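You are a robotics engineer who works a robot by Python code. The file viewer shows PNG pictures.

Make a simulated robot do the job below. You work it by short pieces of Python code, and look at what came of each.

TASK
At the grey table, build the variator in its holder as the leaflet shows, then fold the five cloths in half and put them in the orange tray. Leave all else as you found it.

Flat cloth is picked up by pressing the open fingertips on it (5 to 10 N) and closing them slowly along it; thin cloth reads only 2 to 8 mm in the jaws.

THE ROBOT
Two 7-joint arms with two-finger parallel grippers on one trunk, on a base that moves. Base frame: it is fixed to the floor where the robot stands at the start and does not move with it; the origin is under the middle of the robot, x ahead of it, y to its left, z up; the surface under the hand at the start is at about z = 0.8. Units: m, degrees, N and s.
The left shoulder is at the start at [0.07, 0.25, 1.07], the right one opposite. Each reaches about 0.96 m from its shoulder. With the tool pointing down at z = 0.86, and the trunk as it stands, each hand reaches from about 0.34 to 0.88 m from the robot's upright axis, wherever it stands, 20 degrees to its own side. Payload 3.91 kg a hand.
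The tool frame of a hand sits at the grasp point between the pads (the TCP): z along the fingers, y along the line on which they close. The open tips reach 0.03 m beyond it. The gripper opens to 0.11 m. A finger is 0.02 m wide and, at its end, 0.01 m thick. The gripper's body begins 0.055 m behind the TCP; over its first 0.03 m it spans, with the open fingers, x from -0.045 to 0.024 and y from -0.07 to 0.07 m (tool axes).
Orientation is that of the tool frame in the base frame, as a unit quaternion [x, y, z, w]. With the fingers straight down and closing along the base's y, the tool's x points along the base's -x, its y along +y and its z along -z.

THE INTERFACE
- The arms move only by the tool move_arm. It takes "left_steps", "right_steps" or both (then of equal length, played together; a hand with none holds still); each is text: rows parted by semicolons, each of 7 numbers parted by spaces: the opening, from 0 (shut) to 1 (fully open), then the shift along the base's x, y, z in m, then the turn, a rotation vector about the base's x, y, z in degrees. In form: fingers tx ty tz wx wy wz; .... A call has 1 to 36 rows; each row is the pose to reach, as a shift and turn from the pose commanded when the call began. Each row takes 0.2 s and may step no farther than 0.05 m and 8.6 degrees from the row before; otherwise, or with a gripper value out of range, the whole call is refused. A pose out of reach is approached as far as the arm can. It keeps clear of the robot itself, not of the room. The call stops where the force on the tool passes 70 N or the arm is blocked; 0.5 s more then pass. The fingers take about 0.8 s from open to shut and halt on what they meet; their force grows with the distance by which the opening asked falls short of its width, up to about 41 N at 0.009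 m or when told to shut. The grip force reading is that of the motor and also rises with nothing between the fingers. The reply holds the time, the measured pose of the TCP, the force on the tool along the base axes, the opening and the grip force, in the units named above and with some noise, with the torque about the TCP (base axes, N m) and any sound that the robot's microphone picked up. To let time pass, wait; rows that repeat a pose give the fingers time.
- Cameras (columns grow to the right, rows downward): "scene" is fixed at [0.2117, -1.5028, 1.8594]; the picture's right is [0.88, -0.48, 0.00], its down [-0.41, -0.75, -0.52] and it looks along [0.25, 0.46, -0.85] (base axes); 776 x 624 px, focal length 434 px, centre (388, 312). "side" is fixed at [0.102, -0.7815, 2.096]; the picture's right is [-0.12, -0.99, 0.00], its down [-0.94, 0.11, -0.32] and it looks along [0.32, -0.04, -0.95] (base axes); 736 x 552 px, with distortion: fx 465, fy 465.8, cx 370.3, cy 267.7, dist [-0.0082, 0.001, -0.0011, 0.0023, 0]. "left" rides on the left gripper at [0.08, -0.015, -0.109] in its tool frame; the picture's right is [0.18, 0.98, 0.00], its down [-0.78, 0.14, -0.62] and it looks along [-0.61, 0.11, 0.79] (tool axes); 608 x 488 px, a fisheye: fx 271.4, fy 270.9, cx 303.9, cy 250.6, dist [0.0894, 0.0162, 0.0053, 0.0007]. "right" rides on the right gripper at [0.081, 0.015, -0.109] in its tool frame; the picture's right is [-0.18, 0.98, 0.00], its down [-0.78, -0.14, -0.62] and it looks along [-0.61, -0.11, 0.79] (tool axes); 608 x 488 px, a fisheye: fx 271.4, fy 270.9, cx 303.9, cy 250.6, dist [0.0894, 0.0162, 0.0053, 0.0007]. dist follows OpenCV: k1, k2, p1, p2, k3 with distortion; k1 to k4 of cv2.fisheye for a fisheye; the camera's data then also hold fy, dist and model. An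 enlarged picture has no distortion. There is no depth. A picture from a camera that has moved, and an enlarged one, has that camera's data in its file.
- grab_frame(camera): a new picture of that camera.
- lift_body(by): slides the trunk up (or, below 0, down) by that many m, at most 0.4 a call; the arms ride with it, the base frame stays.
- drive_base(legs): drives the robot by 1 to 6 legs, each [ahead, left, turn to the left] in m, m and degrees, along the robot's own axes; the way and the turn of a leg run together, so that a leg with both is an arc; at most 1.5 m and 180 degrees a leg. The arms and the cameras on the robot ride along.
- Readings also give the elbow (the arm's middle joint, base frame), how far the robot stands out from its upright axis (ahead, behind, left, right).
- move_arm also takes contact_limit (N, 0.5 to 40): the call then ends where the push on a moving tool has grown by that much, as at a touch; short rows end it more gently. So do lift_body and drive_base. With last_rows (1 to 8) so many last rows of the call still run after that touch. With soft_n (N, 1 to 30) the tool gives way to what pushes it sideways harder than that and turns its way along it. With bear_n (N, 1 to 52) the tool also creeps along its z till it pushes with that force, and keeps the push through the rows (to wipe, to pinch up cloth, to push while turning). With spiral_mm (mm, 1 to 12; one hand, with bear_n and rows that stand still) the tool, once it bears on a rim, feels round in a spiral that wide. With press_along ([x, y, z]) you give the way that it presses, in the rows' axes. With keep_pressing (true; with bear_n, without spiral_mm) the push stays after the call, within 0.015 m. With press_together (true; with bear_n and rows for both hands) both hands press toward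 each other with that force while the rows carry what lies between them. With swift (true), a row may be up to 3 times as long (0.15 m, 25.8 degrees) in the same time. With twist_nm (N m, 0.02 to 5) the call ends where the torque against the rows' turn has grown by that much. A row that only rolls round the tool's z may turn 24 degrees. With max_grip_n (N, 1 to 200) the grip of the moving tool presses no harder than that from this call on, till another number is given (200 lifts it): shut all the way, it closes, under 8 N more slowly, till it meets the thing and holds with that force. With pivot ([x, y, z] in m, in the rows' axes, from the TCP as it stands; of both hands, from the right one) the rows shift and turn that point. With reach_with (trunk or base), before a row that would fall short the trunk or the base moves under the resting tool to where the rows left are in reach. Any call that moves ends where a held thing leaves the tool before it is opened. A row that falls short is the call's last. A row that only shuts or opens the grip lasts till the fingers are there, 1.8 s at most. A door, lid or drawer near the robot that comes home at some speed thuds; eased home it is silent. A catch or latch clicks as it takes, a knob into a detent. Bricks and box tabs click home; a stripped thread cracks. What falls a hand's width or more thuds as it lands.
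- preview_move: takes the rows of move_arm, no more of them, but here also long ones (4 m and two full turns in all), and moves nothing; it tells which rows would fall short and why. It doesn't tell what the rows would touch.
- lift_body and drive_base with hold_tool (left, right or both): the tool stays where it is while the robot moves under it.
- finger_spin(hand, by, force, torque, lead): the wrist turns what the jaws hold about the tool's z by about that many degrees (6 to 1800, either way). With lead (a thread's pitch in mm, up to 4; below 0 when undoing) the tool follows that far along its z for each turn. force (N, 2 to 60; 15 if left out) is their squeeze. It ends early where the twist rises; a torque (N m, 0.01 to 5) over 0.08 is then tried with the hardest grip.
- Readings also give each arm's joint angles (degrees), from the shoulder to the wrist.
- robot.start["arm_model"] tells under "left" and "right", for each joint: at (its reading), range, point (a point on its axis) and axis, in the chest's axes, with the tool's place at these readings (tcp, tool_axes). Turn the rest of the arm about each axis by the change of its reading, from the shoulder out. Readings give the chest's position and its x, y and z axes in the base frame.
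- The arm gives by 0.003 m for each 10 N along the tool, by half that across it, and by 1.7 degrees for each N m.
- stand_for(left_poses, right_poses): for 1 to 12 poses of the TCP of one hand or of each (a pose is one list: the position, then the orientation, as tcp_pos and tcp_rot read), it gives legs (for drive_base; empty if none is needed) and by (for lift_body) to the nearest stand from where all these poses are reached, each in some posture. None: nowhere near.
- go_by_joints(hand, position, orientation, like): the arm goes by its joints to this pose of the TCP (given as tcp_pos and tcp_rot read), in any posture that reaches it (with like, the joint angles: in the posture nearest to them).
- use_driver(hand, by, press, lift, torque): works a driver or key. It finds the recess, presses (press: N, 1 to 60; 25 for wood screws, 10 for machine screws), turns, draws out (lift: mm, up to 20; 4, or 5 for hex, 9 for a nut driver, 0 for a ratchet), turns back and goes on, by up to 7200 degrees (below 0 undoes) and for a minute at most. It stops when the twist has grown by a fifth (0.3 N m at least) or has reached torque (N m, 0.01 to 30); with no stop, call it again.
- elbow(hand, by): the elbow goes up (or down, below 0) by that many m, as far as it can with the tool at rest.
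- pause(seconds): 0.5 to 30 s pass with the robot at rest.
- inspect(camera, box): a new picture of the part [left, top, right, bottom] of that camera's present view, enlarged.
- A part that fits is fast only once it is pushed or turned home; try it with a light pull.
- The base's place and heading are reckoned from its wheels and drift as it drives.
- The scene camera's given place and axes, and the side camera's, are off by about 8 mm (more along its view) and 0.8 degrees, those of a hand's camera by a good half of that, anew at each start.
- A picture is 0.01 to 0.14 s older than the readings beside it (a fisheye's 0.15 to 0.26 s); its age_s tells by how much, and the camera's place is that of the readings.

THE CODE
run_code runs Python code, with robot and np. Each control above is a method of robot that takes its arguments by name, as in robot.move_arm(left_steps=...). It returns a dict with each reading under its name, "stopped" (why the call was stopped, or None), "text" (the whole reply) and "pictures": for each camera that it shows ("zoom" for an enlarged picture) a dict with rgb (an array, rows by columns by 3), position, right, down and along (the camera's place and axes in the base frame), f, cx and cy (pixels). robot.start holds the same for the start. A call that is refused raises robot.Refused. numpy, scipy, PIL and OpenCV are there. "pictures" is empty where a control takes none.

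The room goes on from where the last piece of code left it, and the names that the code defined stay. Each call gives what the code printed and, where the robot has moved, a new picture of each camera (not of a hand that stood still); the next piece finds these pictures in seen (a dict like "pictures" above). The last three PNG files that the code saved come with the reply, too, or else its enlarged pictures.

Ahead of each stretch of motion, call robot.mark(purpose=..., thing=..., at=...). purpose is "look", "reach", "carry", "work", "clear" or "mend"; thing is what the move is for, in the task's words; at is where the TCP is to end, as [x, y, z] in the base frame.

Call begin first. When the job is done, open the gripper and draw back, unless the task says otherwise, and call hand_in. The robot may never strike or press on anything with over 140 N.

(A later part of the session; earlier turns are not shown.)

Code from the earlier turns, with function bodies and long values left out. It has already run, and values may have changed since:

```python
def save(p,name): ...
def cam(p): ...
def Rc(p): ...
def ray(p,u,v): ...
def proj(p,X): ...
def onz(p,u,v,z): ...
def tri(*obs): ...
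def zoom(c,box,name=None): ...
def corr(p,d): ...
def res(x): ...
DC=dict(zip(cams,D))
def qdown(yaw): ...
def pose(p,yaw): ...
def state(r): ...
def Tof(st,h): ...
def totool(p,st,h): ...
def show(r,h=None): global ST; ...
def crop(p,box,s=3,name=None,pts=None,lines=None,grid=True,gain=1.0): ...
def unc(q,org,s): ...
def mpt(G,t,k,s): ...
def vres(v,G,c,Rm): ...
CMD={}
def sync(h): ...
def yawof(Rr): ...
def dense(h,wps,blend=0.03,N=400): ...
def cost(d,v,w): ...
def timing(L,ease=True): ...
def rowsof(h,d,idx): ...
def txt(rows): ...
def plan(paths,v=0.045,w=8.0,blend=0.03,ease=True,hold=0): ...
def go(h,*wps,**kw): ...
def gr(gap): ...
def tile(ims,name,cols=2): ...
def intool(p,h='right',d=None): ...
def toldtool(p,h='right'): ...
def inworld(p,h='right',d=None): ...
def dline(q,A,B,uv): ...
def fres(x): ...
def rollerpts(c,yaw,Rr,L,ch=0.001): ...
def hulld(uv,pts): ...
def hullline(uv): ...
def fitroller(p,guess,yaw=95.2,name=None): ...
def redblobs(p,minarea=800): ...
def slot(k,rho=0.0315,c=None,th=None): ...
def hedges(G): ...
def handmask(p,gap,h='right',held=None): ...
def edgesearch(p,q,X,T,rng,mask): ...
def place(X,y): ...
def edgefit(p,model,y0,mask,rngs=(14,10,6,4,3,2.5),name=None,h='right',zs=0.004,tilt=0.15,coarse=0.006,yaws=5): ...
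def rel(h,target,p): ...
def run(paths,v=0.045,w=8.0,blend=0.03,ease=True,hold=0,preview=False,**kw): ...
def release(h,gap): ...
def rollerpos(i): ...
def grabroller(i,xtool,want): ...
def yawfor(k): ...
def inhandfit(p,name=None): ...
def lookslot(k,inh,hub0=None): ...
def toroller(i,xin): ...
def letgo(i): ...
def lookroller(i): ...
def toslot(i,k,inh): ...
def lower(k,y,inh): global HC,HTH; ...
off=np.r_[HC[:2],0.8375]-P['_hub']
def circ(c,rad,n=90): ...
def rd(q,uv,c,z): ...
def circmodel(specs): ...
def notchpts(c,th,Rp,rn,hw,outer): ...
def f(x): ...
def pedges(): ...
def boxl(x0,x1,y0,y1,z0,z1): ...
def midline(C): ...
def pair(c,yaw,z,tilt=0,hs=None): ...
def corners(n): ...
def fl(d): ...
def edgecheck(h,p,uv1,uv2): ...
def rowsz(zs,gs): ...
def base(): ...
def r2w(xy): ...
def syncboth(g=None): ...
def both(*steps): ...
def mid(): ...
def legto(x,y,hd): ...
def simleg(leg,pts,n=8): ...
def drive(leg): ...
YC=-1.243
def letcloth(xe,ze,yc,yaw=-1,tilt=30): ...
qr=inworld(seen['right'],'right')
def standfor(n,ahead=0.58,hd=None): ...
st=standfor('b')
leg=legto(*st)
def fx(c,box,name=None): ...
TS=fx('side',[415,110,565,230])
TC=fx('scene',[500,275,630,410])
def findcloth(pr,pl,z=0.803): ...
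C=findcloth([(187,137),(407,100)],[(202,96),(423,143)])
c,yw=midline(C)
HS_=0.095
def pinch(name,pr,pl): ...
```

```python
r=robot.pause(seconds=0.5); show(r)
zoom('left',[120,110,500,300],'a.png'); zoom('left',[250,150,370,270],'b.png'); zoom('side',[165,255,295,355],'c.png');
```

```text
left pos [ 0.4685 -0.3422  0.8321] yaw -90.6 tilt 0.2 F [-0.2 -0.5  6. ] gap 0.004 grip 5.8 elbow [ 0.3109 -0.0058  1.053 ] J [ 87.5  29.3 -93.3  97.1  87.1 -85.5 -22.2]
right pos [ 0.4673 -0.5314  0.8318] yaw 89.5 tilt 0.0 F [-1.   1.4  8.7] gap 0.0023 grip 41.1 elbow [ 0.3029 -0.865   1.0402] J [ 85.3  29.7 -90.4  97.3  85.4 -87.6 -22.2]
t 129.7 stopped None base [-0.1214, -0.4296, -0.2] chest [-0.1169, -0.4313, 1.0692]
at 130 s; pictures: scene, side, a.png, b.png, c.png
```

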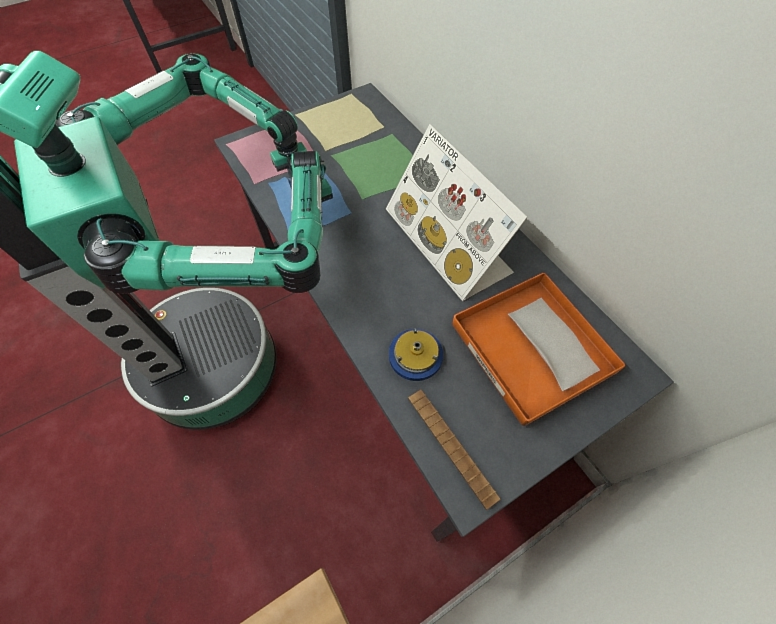

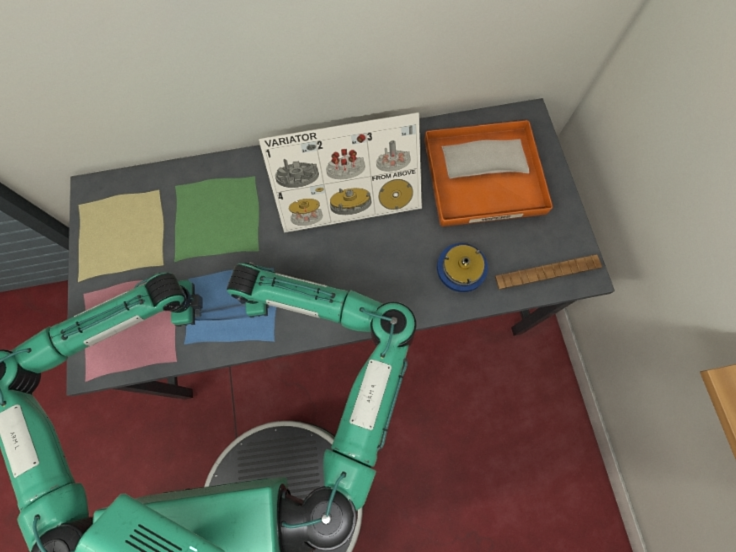

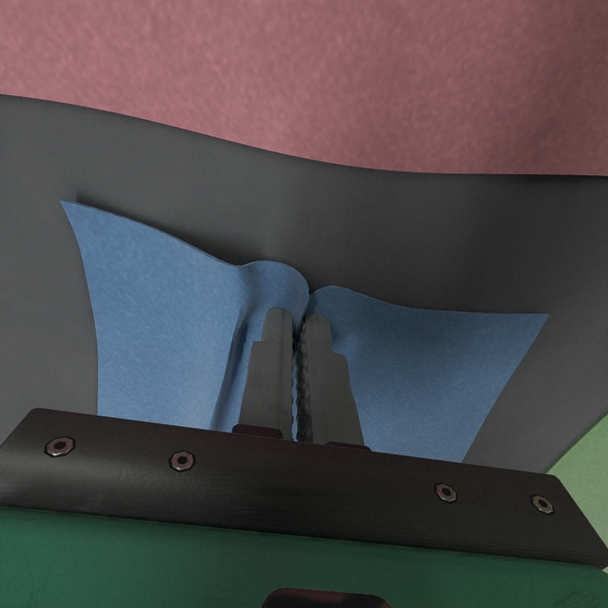

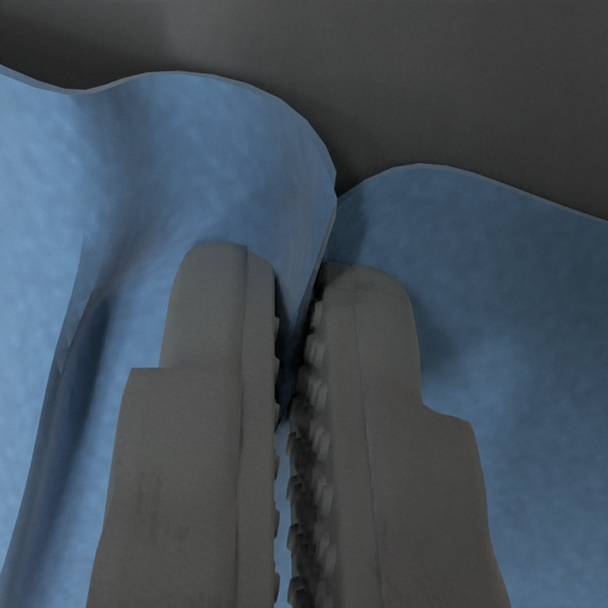

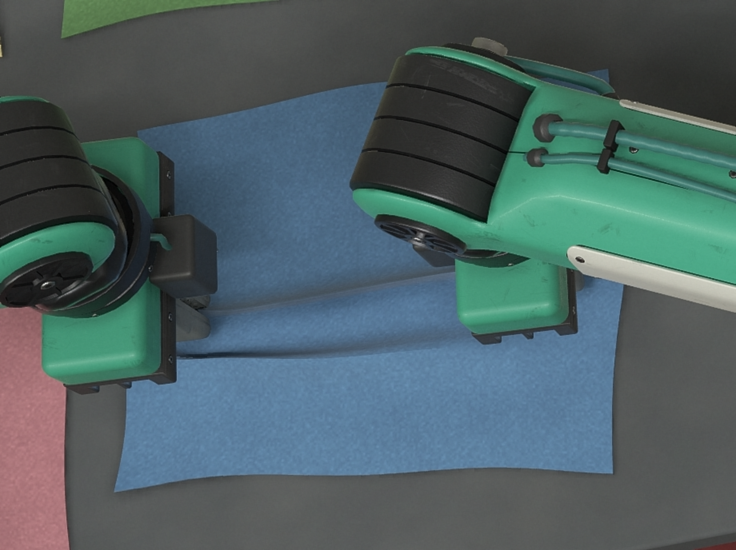

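```python
for h,uvs in(('left',[(149,129),(478,206)]),('right',[(130,208),(482,166)])):
    p=robot.grab_frame(camera=h)['pictures'][h]; q=inworld(p,h); t,Rt=toldtool(p,h)
    print(h,[(Rt.T@(onz(q,*uv,0.803)-t))[:2] for uv in uvs])
q=fx('side',[165,255,295,355]); print([onz(q,*uv,0.804)[:2]-corners('b')[i][:2] for i,uv in((0,(114,492)),(1,(138,130)),(2,(608,70)),(3,(613,473)))])
```

```text
left [array([ 0.0371, -0.0891]), array([0.0278, 0.1013])]
right [array([ 0.0297, -0.1046]), array([0.0198, 0.1067])]
[array([0.0367, 0.0063]), array([-0.0237,  0.0001]), array([-0.0192,  0.0006]), array([0.0166, 0.0068])]
at 130 s; pictures: 248_zoom.png
```

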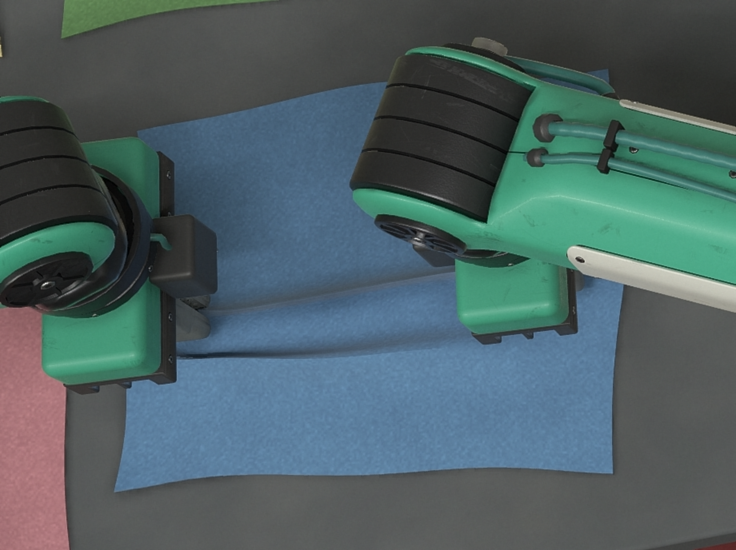

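```python
def lift(name):
    global HS_
    syncboth(0.0); m,yw=mid(); HS_=np.linalg.norm(CMD['left'][0]-CMD['right'][0])/2-0.0008; cc=r2w([0.59,0])
    robot.mark(purpose='work',thing=name,at=[cc[0],cc[1]-0.095,1.05])
    r=run(both((m,yw,0.99,0,0),(cc,base()[1],1.05,0,0)),v=0.028,blend=0.04,hold=1)
    zoom('right',[220,90,380,250],'a.png'); zoom('left',[230,90,390,250],'b.png')
    return r
r=lift('blue cloth')
zoom('scene',[235,100,365,230],'c.png');
```

```text
left pos [ 0.4692 -0.3374  1.0469] yaw -90.3 tilt 0.1 F [-0.1 -0.4 -0.5] gap 0.0023 grip 40.9 elbow [ 0.304  -0.013   1.1571] J [ 103.4   28.2  -83.4   92.6  102.6 -102.   -23.4]
right pos [ 0.4697 -0.5258  1.0466] yaw 89.6 tilt 0.2 F [ 0.   1.1 -0.1] gap 0.0021 grip 40.7 elbow [ 0.3018 -0.8481  1.155 ] J [ 103.    27.   -82.8   91.8  102.  -102.5  -23.2]
t 132.3 stopped None base [-0.1214, -0.4296, -0.2] chest [-0.1156, -0.4314, 1.0708]
    ["left joints allow a turn about the tool's z of: [150.0, -200.0]", "right joints allow a turn about the tool's z of: [200.0, -150.0]"]
at 134 s; pictures: scene, right, left, side, a.png, b.png, c.png
```

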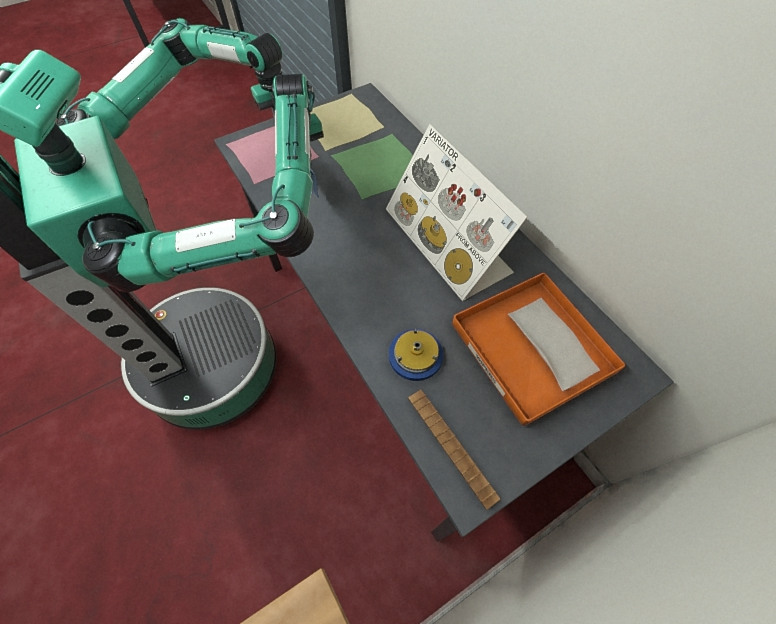

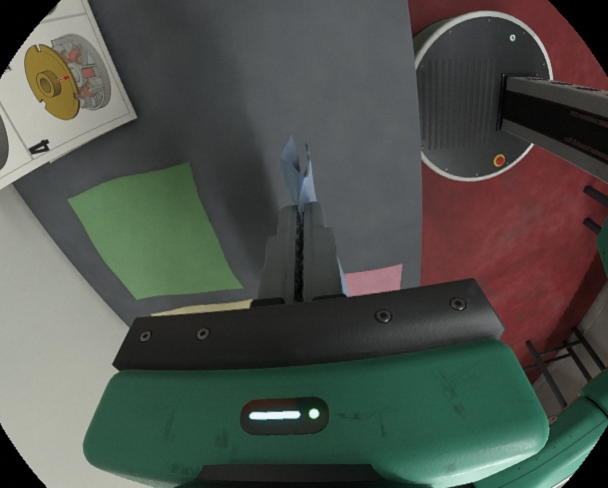

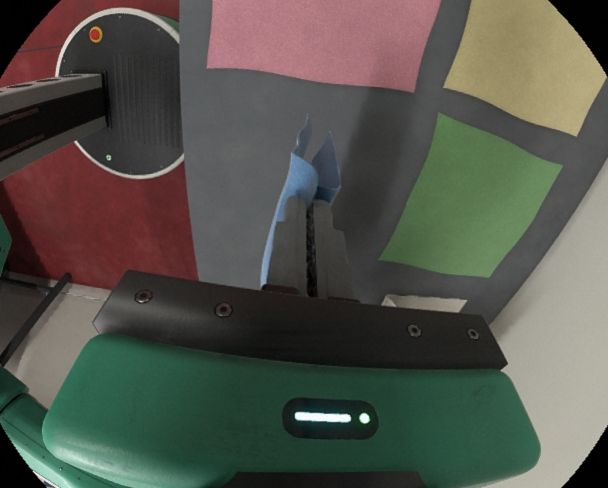

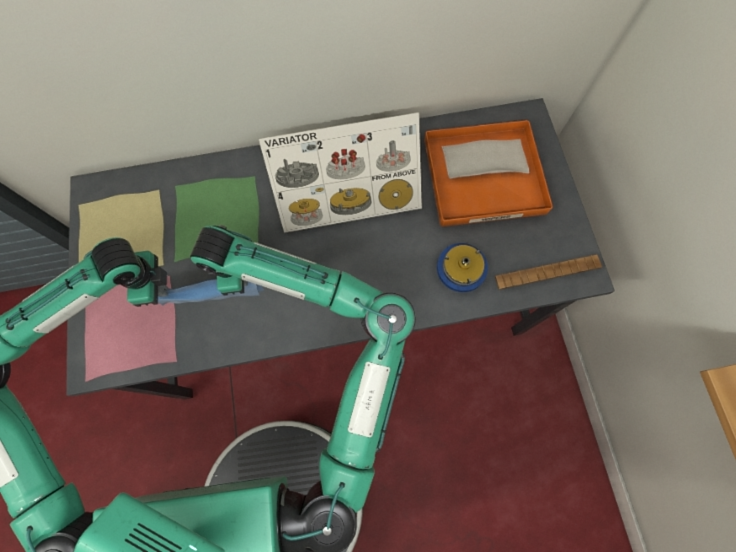

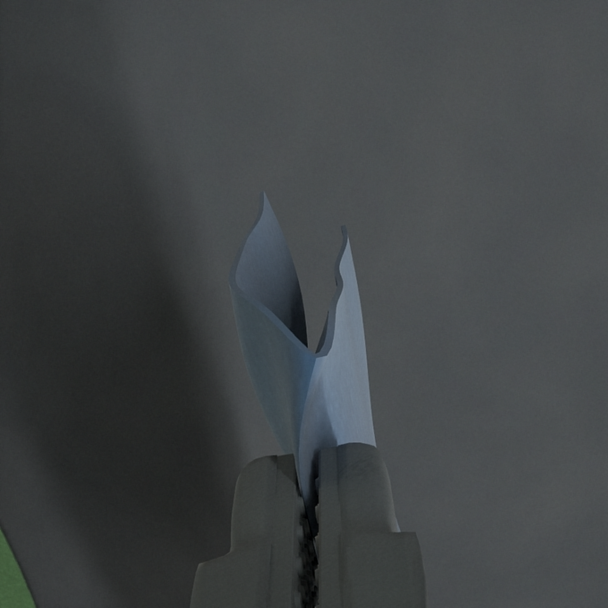

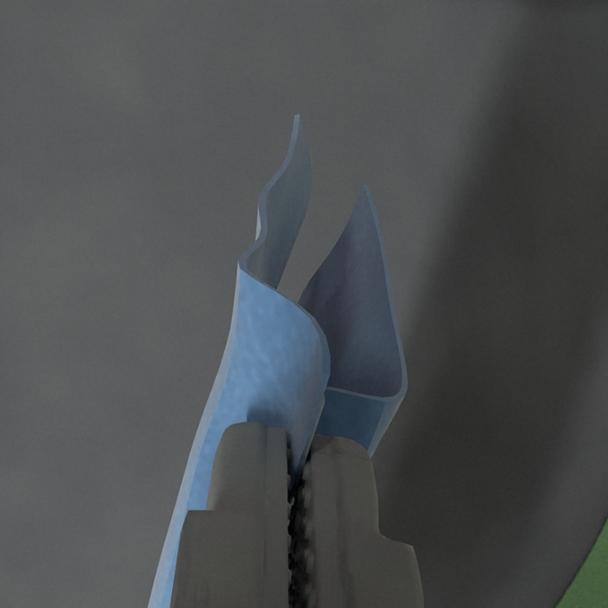

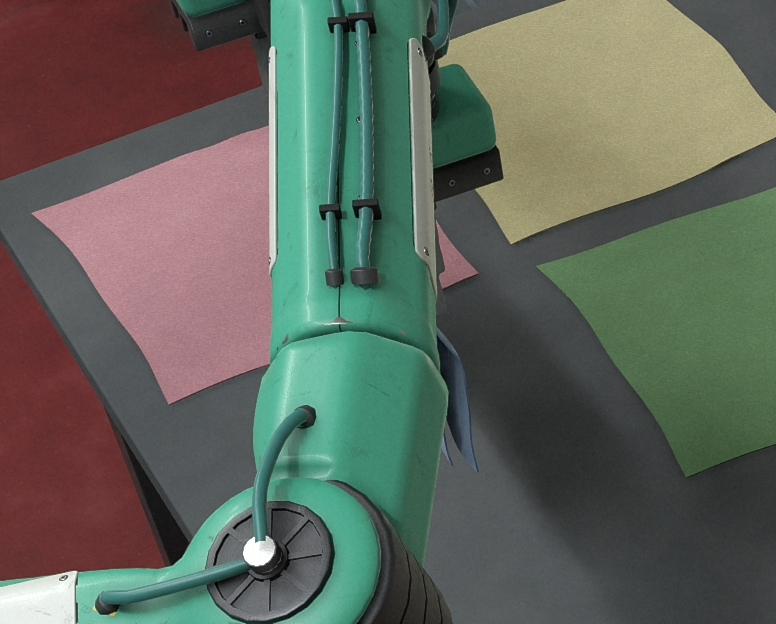

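```python
def totray(name):
    leg=legto(0.122,-0.897,-19); print(leg); print(simleg(leg,[(0.6,0.135),(0.43,-0.415)])[3:])
    robot.mark(purpose='carry',thing=name,at=[0.78,-1.34,0.85])
    return drive(leg)
r=totray('blue cloth')
zoom('side',[395,130,525,230],'a.png');
```

```text
[0.31936991393418634, -0.42215427148008866, -18.8]
[[ 0.0017 -0.62    0.6148 -0.5725  0.3676 -1.0924]
 [ 0.0366 -0.687   0.6513 -0.6684  0.38   -1.1761]
 [ 0.0683 -0.7557  0.6832 -0.7658  0.3884 -1.2603]
 [ 0.0968 -0.8257  0.7106 -0.8647  0.3929 -1.3448]
 [ 0.122  -0.897   0.7333 -0.9647  0.3935 -1.4294]]
left pos [ 0.7059 -1.015   1.0461] yaw -110.5 tilt 0.3 F [-0.2 -0.6 -0.4] gap 0.0023 grip 41.0 elbow [ 0.6631 -0.6532  1.157 ] J [ 103.4   28.1  -83.5   92.5  102.6 -102.   -23.4]
right pos [ 0.6408 -1.1917  1.0459] yaw 69.3 tilt 0.1 F [0.1 0.7 0.1] gap 0.0021 grip 40.7 elbow [ 0.372  -1.436   1.1552] J [ 102.9   27.   -82.8   91.8  101.9 -102.5  -23.2]
t 137.1 stopped None base [0.1187, -0.8974, -20.7] chest [0.1248, -0.9002, 1.0709]
at 137 s; pictures: scene, right, left, side, a.png
```

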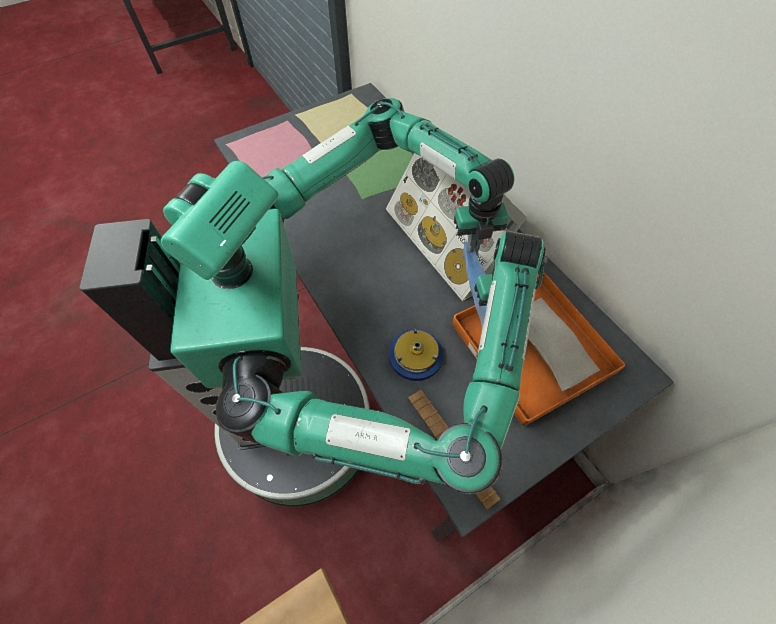

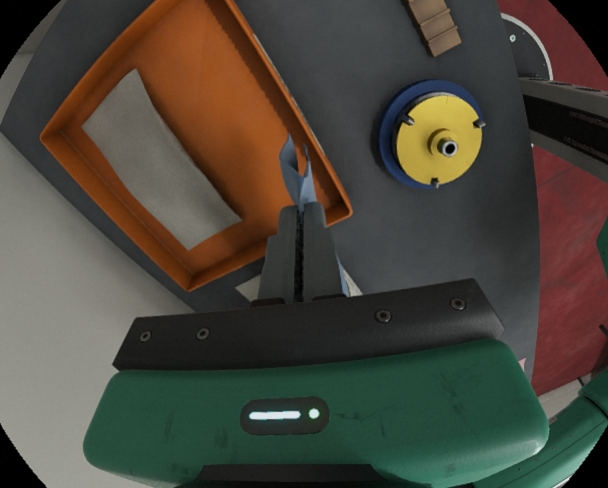

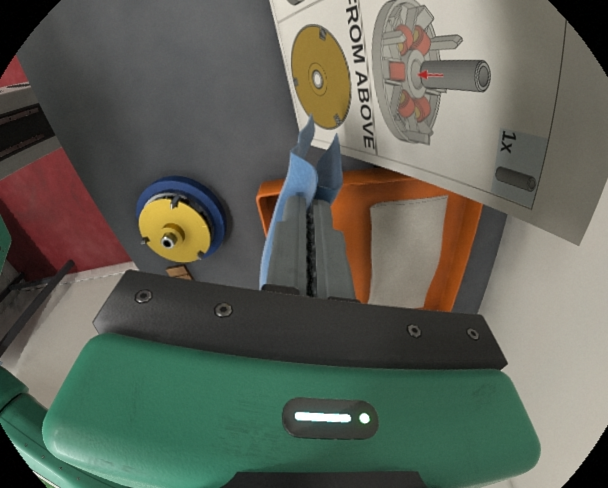

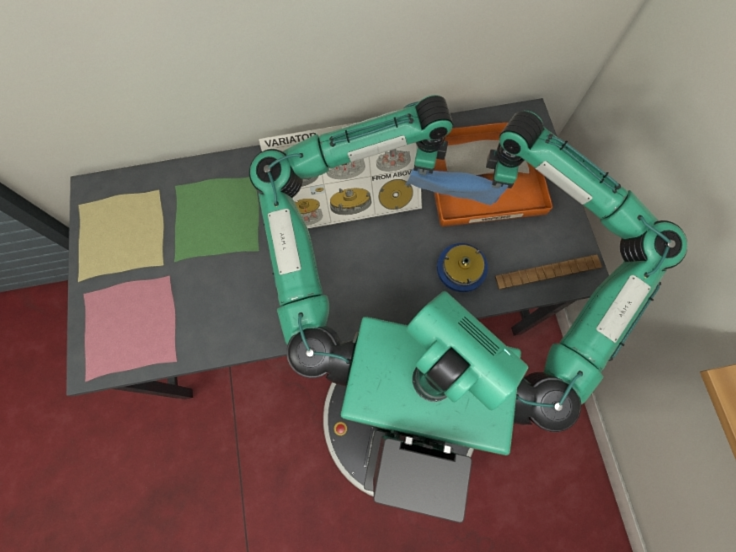

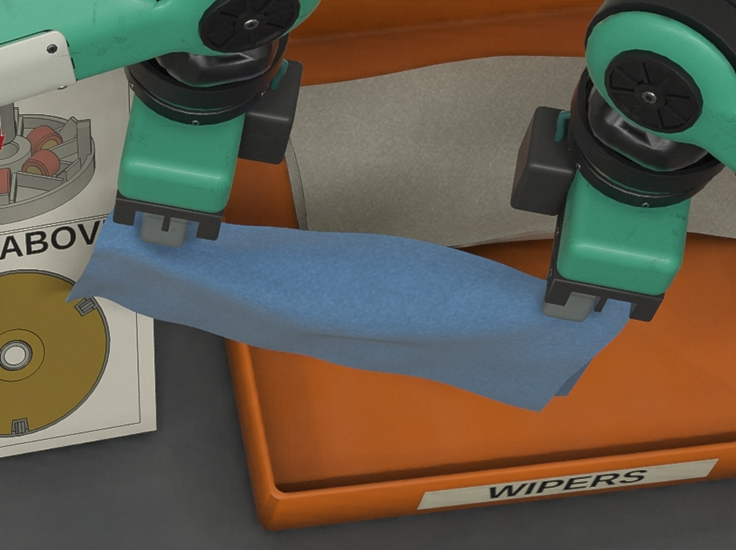

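```python
REF=np.array([[0.503,-1.1066],[0.6402,-1.0631],[0.9516,-1.0606],[0.9461,-1.3934]])
def relocate(uvs):
    global TRm,TRt,TRa
    qr=inworld(seen['right'],'right'); X=np.array([onz(qr,*uv,z)[:2] for uv,z in zip(uvs,(0.8685,0.838,0.838,0.838))])
    A=REF-REF.mean(0); B=X-X.mean(0); a=np.arctan2((A[:,0]*B[:,1]-A[:,1]*B[:,0]).sum(),(A*B).sum())
    TRm=np.array([[np.cos(a),-np.sin(a)],[np.sin(a),np.cos(a)]]); TRt=X.mean(0)-TRm@REF.mean(0); TRa=np.degrees(a)
    print('shift',X.mean(0)-REF.mean(0),'turn',TRa,'res',np.abs(REF@TRm.T+TRt-X).max())
def tw(x,y=None): return TRm@np.array([x,YC if y is None else y])+TRt
relocate([(449,148),(353,214),(190,290),(40,137)])
def lay(x0,dz,zend,preview=False):
    yw=-1+TRa
    a=both((tw(0.73,-1.205),-9+TRa,1.03,5,0),(tw(x0),yw,0.99+dz,25,0),(tw(x0),yw,0.948+dz,25,0))
    if preview: return run(a,v=0.035,w=5,blend=[0.06,0.02],preview=True)
    run(a,v=0.035,w=5,blend=[0.06,0.02])
    r=run(both((tw(x0-0.03),yw,0.922+dz,25,0),(tw(x0-0.07),yw,0.88+dz,25,0),(tw(x0-0.098),yw,max(0.858+dz,zend+0.008),28,0),(tw(x0-0.118),yw,zend,30,0)),v=0.016,blend=[0.02,0.015,0.008],hold=1)
    zoom('right',[130,90,430,300],'b.png'); zoom('left',[180,90,480,300],'c.png')
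    return r
lay(0.885,0.003,0.85,preview=True)
r=lay(0.885,0.003,0.85)
```

```text
shift [-0.0089 -0.0115] turn -1.1167022058236578 res 0.004631383116363463
12 rows; every row is in reach
left pos [ 0.8774 -1.163   0.9512] yaw -92.2 tilt 24.9 F [-0.9  0.6 -0.2] gap 0.0023 grip 41.4 elbow [ 0.6508 -0.8141  1.123 ] J [ 97.8   5.2 -95.8  55.5  75.9 -80.8 -19.6]
right pos [ 0.8706 -1.35    0.9515] yaw 87.8 tilt 25.0 F [ 0.2  1.  -0.4] gap 0.0023 grip 41.3 elbow [ 0.4199 -1.393   1.0881] J [ 92.2  18.4 -84.   50.   81.  -71.9 -76.4]
t 141.6 stopped None base [0.1187, -0.8973, -20.6] chest [0.1252, -0.9006, 1.0707]
    ["left joints allow a turn about the tool's z of: [150.0, -200.0]", "right joints allow a turn about the tool's z of: [250.0, -90.0]"]
left pos [ 0.7596 -1.1602  0.8499] yaw -92.1 tilt 29.7 F [-1.3  0.3  0.2] gap 0.0023 grip 40.9 elbow [ 0.6611 -0.7903  1.088 ] J [  93.     8.7 -102.2   81.9   64.2  -80.7    6.5]
right pos [ 0.7525 -1.3488  0.8495] yaw 87.7 tilt 29.8 F [ 0.4  1.6 -0.2] gap 0.0023 grip 40.8 elbow [ 0.3149 -1.491   1.035 ] J [ 83.2  38.9 -87.7  86.3  68.7 -61.9 -56.6]
t 145.2 stopped None base [0.1187, -0.8973, -20.7] chest [0.1242, -0.9008, 1.0717]
    ["left joints allow a turn about the tool's z of: [180.0, -210.0]", "right joints allow a turn about the tool's z of: [290.0, -120.0]"]
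at 145 s; pictures: scene, right, left, side, b.png, c.png
```

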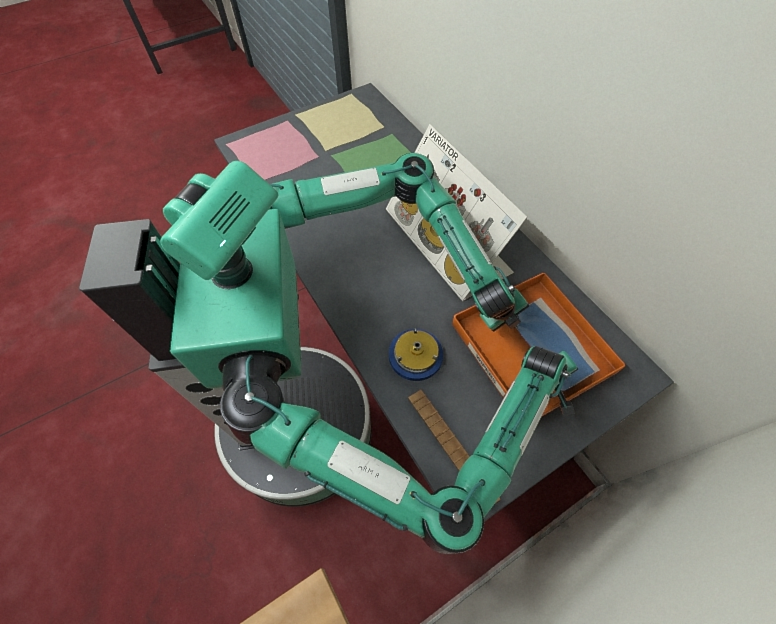

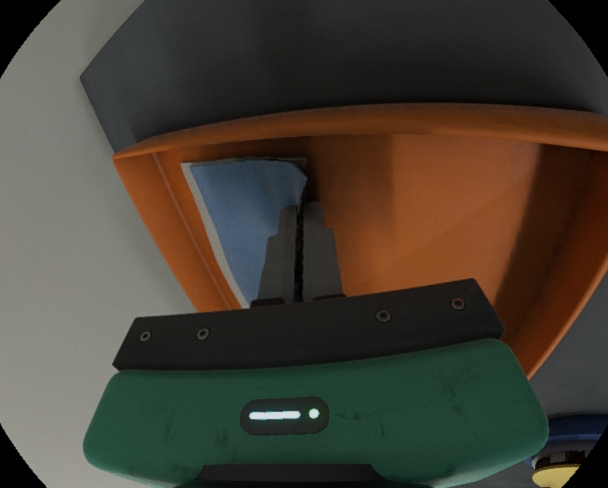

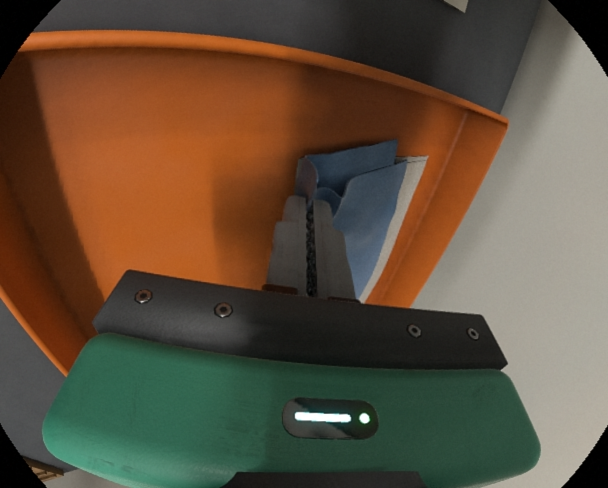

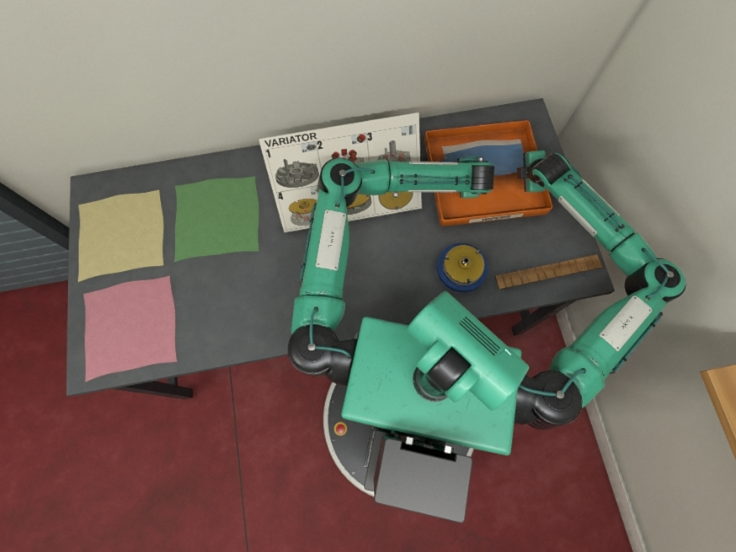

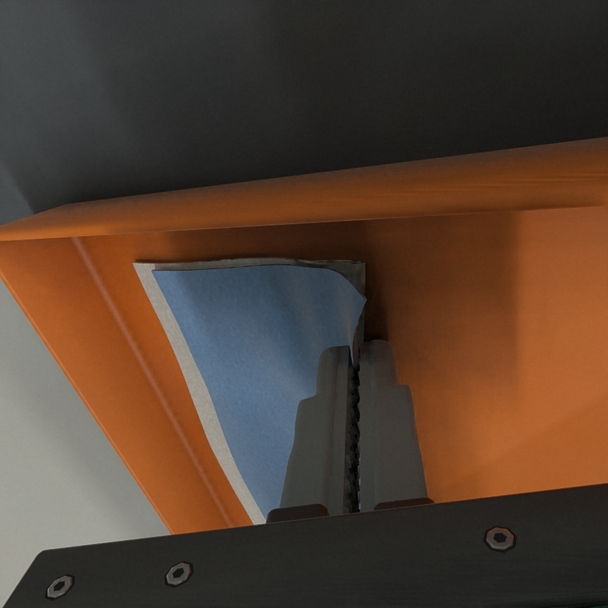

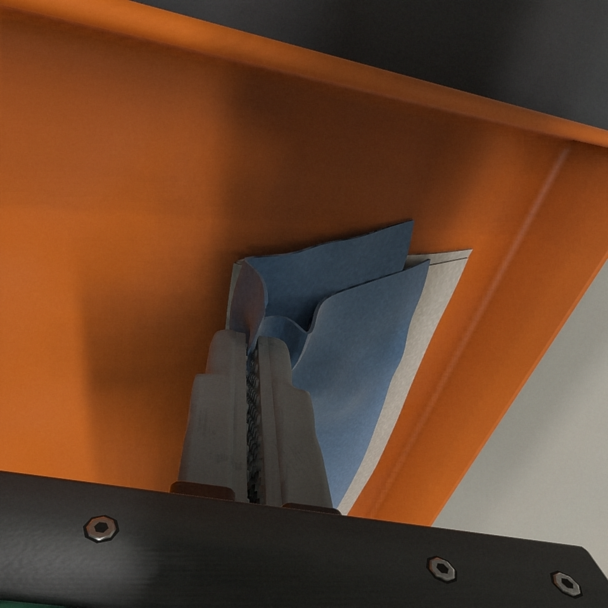

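```python
p=zoom('left',[280,120,440,260],'a.png')
ql=inworld(seen['left'],'left'); qr=inworld(seen['right'],'right')
print('lower',onz(ql,396,141,0.808),'upper',onz(ql,407,161,0.812),'white',onz(ql,429,156,0.807),'right',onz(qr,191,165,0.812))
zoom('side',[430,125,540,205],'b.png'); zoom('scene',[500,285,610,395],'c.png');
```

```text
lower [ 0.8482 -1.1215  0.808 ] upper [ 0.8623 -1.135   0.812 ] white [ 0.8955 -1.1327  0.807 ] right [ 0.8707 -1.3823  0.812 ]
at 145 s; pictures: a.png, b.png, c.png
```

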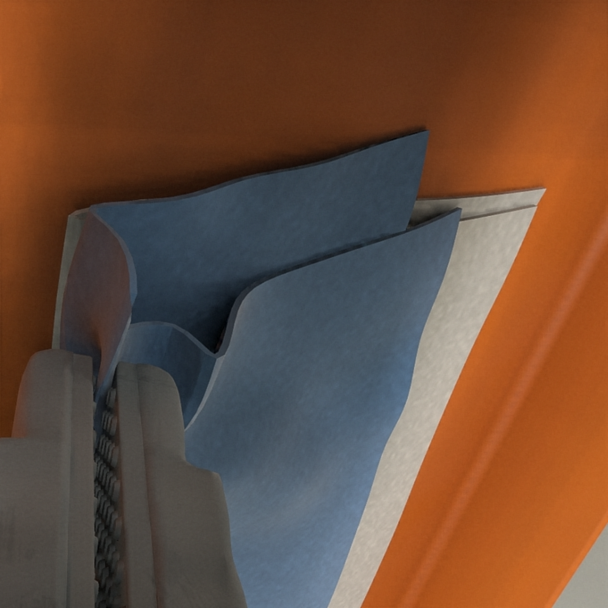

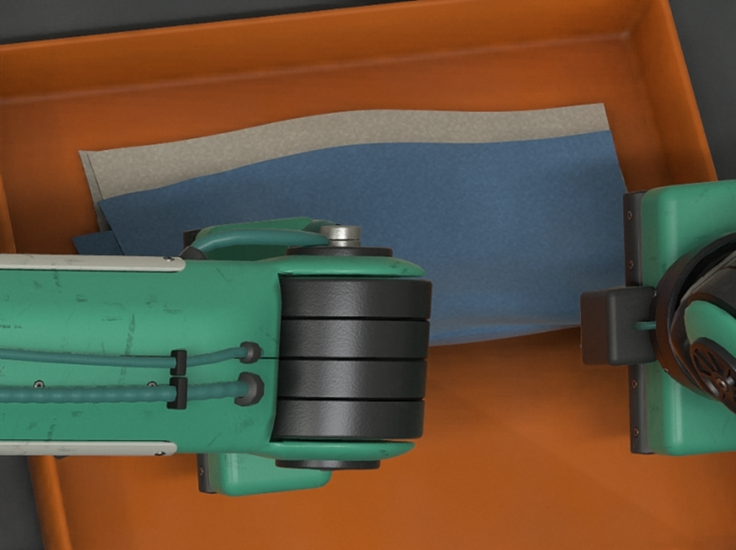

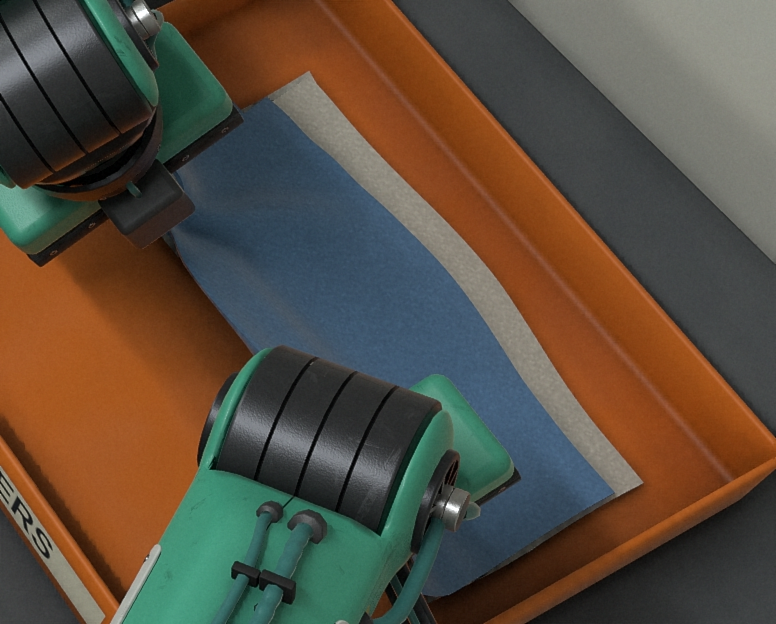

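```python
def letcloth(xe,ze):
    yw=-1+TRa
    robot.mark(purpose='clear',thing='cloth',at=[*(tw(xe-0.04)-[0,0.095]),ze+0.05])
    r=run(both((tw(xe-0.002),yw,ze+0.003,30,gr(0.02))),ease=False)
    zoom('left',[260,120,440,260],'c.png')
    cc=r2w([0.58,0])
    r=run(both((tw(xe-0.03),yw,ze+0.025,30,gr(0.025)),(tw(min(0.71,xe-0.05),YC+0.01),yw-3,0.96,15,gr(0.04)),(cc,base()[1],1.0,0,gr(0.05))),v=0.03,w=6,blend=[0.015,0.05],hold=1)
    zoom('side',[425,120,535,205],'a.png'); zoom('right',[20,30,290,290],'b.png')
    return r
r=letcloth(0.767,0.85)
```

```text
left pos [ 0.7579 -1.1605  0.8534] yaw -92.1 tilt 29.7 F [-0.8  1.3  0. ] gap 0.0203 grip 0.1 elbow [ 0.6598 -0.7912  1.0929] J [  93.6    8.6 -102.5   82.1   64.9  -80.7    6.7]
right pos [ 0.7513 -1.3483  0.8534] yaw 87.6 tilt 29.8 F [ 0.1  0.5 -0.3] gap 0.0201 grip 0.1 elbow [ 0.3141 -1.4909  1.0359] J [ 83.5  39.1 -87.6  86.7  69.  -62.3 -56.6]
t 146.8 stopped None base [0.1187, -0.8973, -20.6] chest [0.1241, -0.9008, 1.0717]
    ["left joints allow a turn about the tool's z of: [180.0, -210.0]", "right joints allow a turn about the tool's z of: [290.0, -120.0]"]
left pos [ 0.6952 -1.0142  0.9997] yaw -110.6 tilt 0.1 F [-0.1  0.3 -0.2] gap 0.0505 grip 0.0 elbow [ 0.6668 -0.6469  1.136 ] J [100.2  29.2 -85.6  96.8  99.9 -98.1 -21.3]
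right pos [ 0.6287 -1.189   0.9997] yaw 69.6 tilt 0.3 F [-0.1  0.3  0.1] gap 0.0511 grip 0.0 elbow [ 0.367  -1.4459  1.1301] J [ 99.1  28.9 -84.1  96.9  98.9 -99.3 -21.3]
t 150.1 stopped None base [0.1187, -0.8973, -20.6] chest [0.1244, -0.8997, 1.071]
    ["left joints allow a turn about the tool's z of: [150.0, -220.0]", "right joints allow a turn about the tool's z of: [220.0, -150.0]"]
at 150 s; pictures: scene, right, left, side, c.png, a.png, b.png
```

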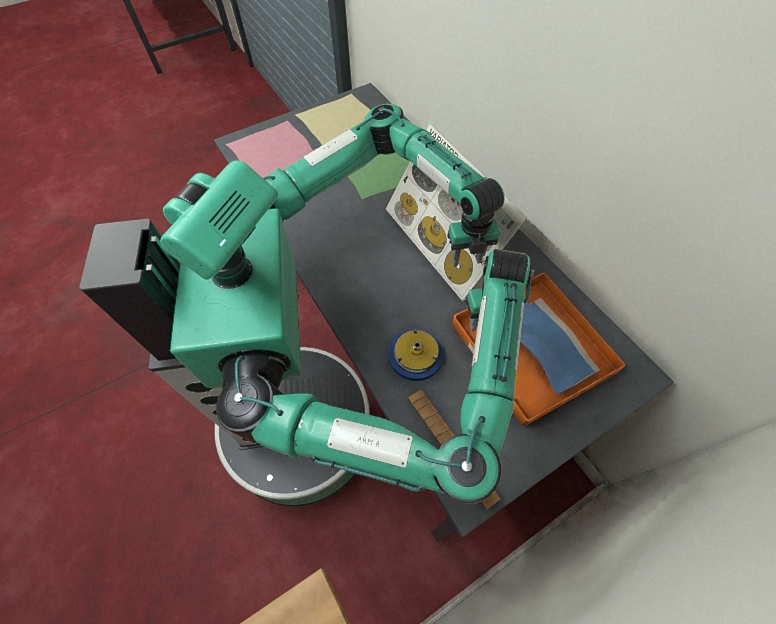

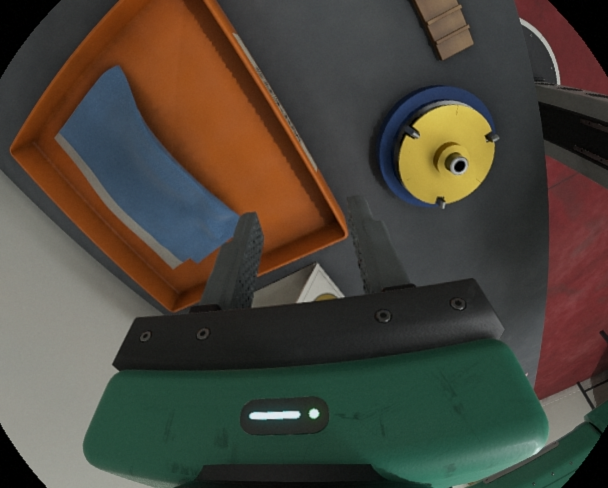

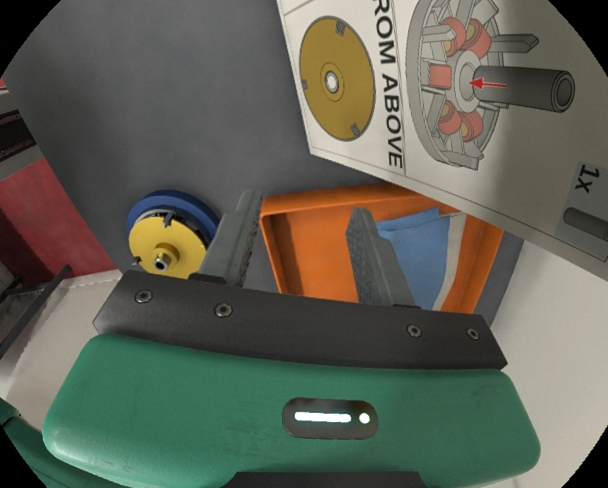

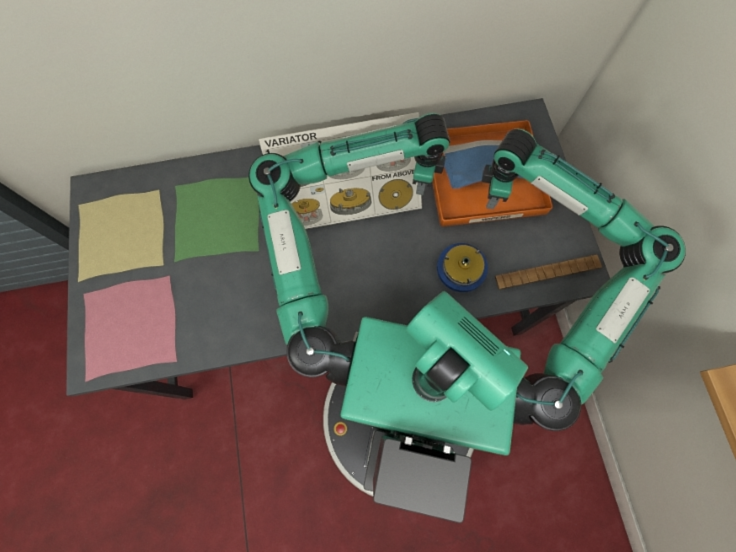

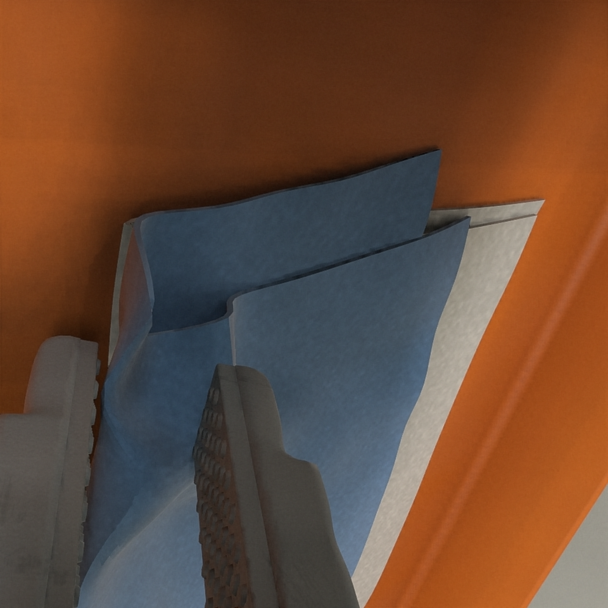

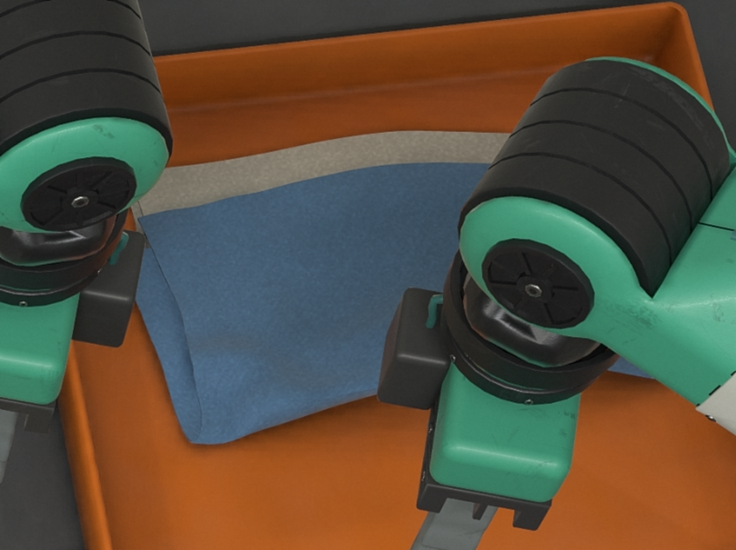

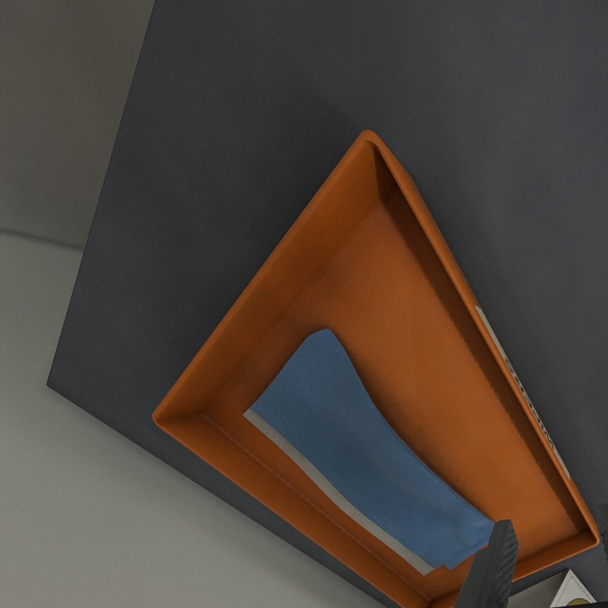

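```python
c,yw=midline(corners('g')+off+[-0.004,-0.008,0]); print(c,yw)
leg=legto(0.085,c[1]+0.012,0); print(leg); print(simleg(leg,[(0.645,0.12),(0.645,-0.2)]))
robot.mark(purpose='reach',thing='green cloth',at=[c[0],c[1]-0.072,0.832])
r=drive(leg)
TS=fx('side',[415,110,565,230],'a.png'); TC=fx('scene',[500,275,630,410],'b.png')
```

```text
[ 0.7493 -0.4006] 0.717051583616277
[-0.12478719077405696, 0.497164143800521, 20.6]
[[ 0.1187 -0.8973  0.7647 -1.0119  0.6521 -1.3114]
 [ 0.1251 -0.8244  0.7761 -0.9057  0.6791 -1.2106]
 [ 0.1278 -0.7512  0.7821 -0.799   0.7009 -1.1085]
 [ 0.1267 -0.678   0.7826 -0.6921  0.7174 -1.0054]
 [ 0.1219 -0.6049  0.7777 -0.5853  0.7285 -0.9016]
 [ 0.1133 -0.5322  0.7672 -0.479   0.7344 -0.7973]
 [ 0.101  -0.46    0.7513 -0.3733  0.7349 -0.6929]
 [ 0.085  -0.3886  0.73   -0.2686  0.73   -0.5886]]
left pos [ 0.667  -0.3061  0.9994] yaw -90.4 tilt 0.1 F [-0.3  0.3 -0.1] gap 0.0505 grip 0.1 elbow [0.5129 0.03   1.1358] J [100.2  29.2 -85.6  96.8  99.9 -98.  -21.3]
right pos [ 0.6654 -0.4932  0.9993] yaw 89.8 tilt 0.3 F [-0.3  0.   0.5] gap 0.0511 grip 0.1 elbow [ 0.5079 -0.8231  1.1301] J [ 99.1  28.9 -84.2  96.9  98.9 -99.3 -21.3]
t 153.2 stopped None base [0.0897, -0.3954, -0.6] chest [0.0916, -0.3952, 1.0708]
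at 153 s; pictures: scene, right, left, side, a.png, b.png
```

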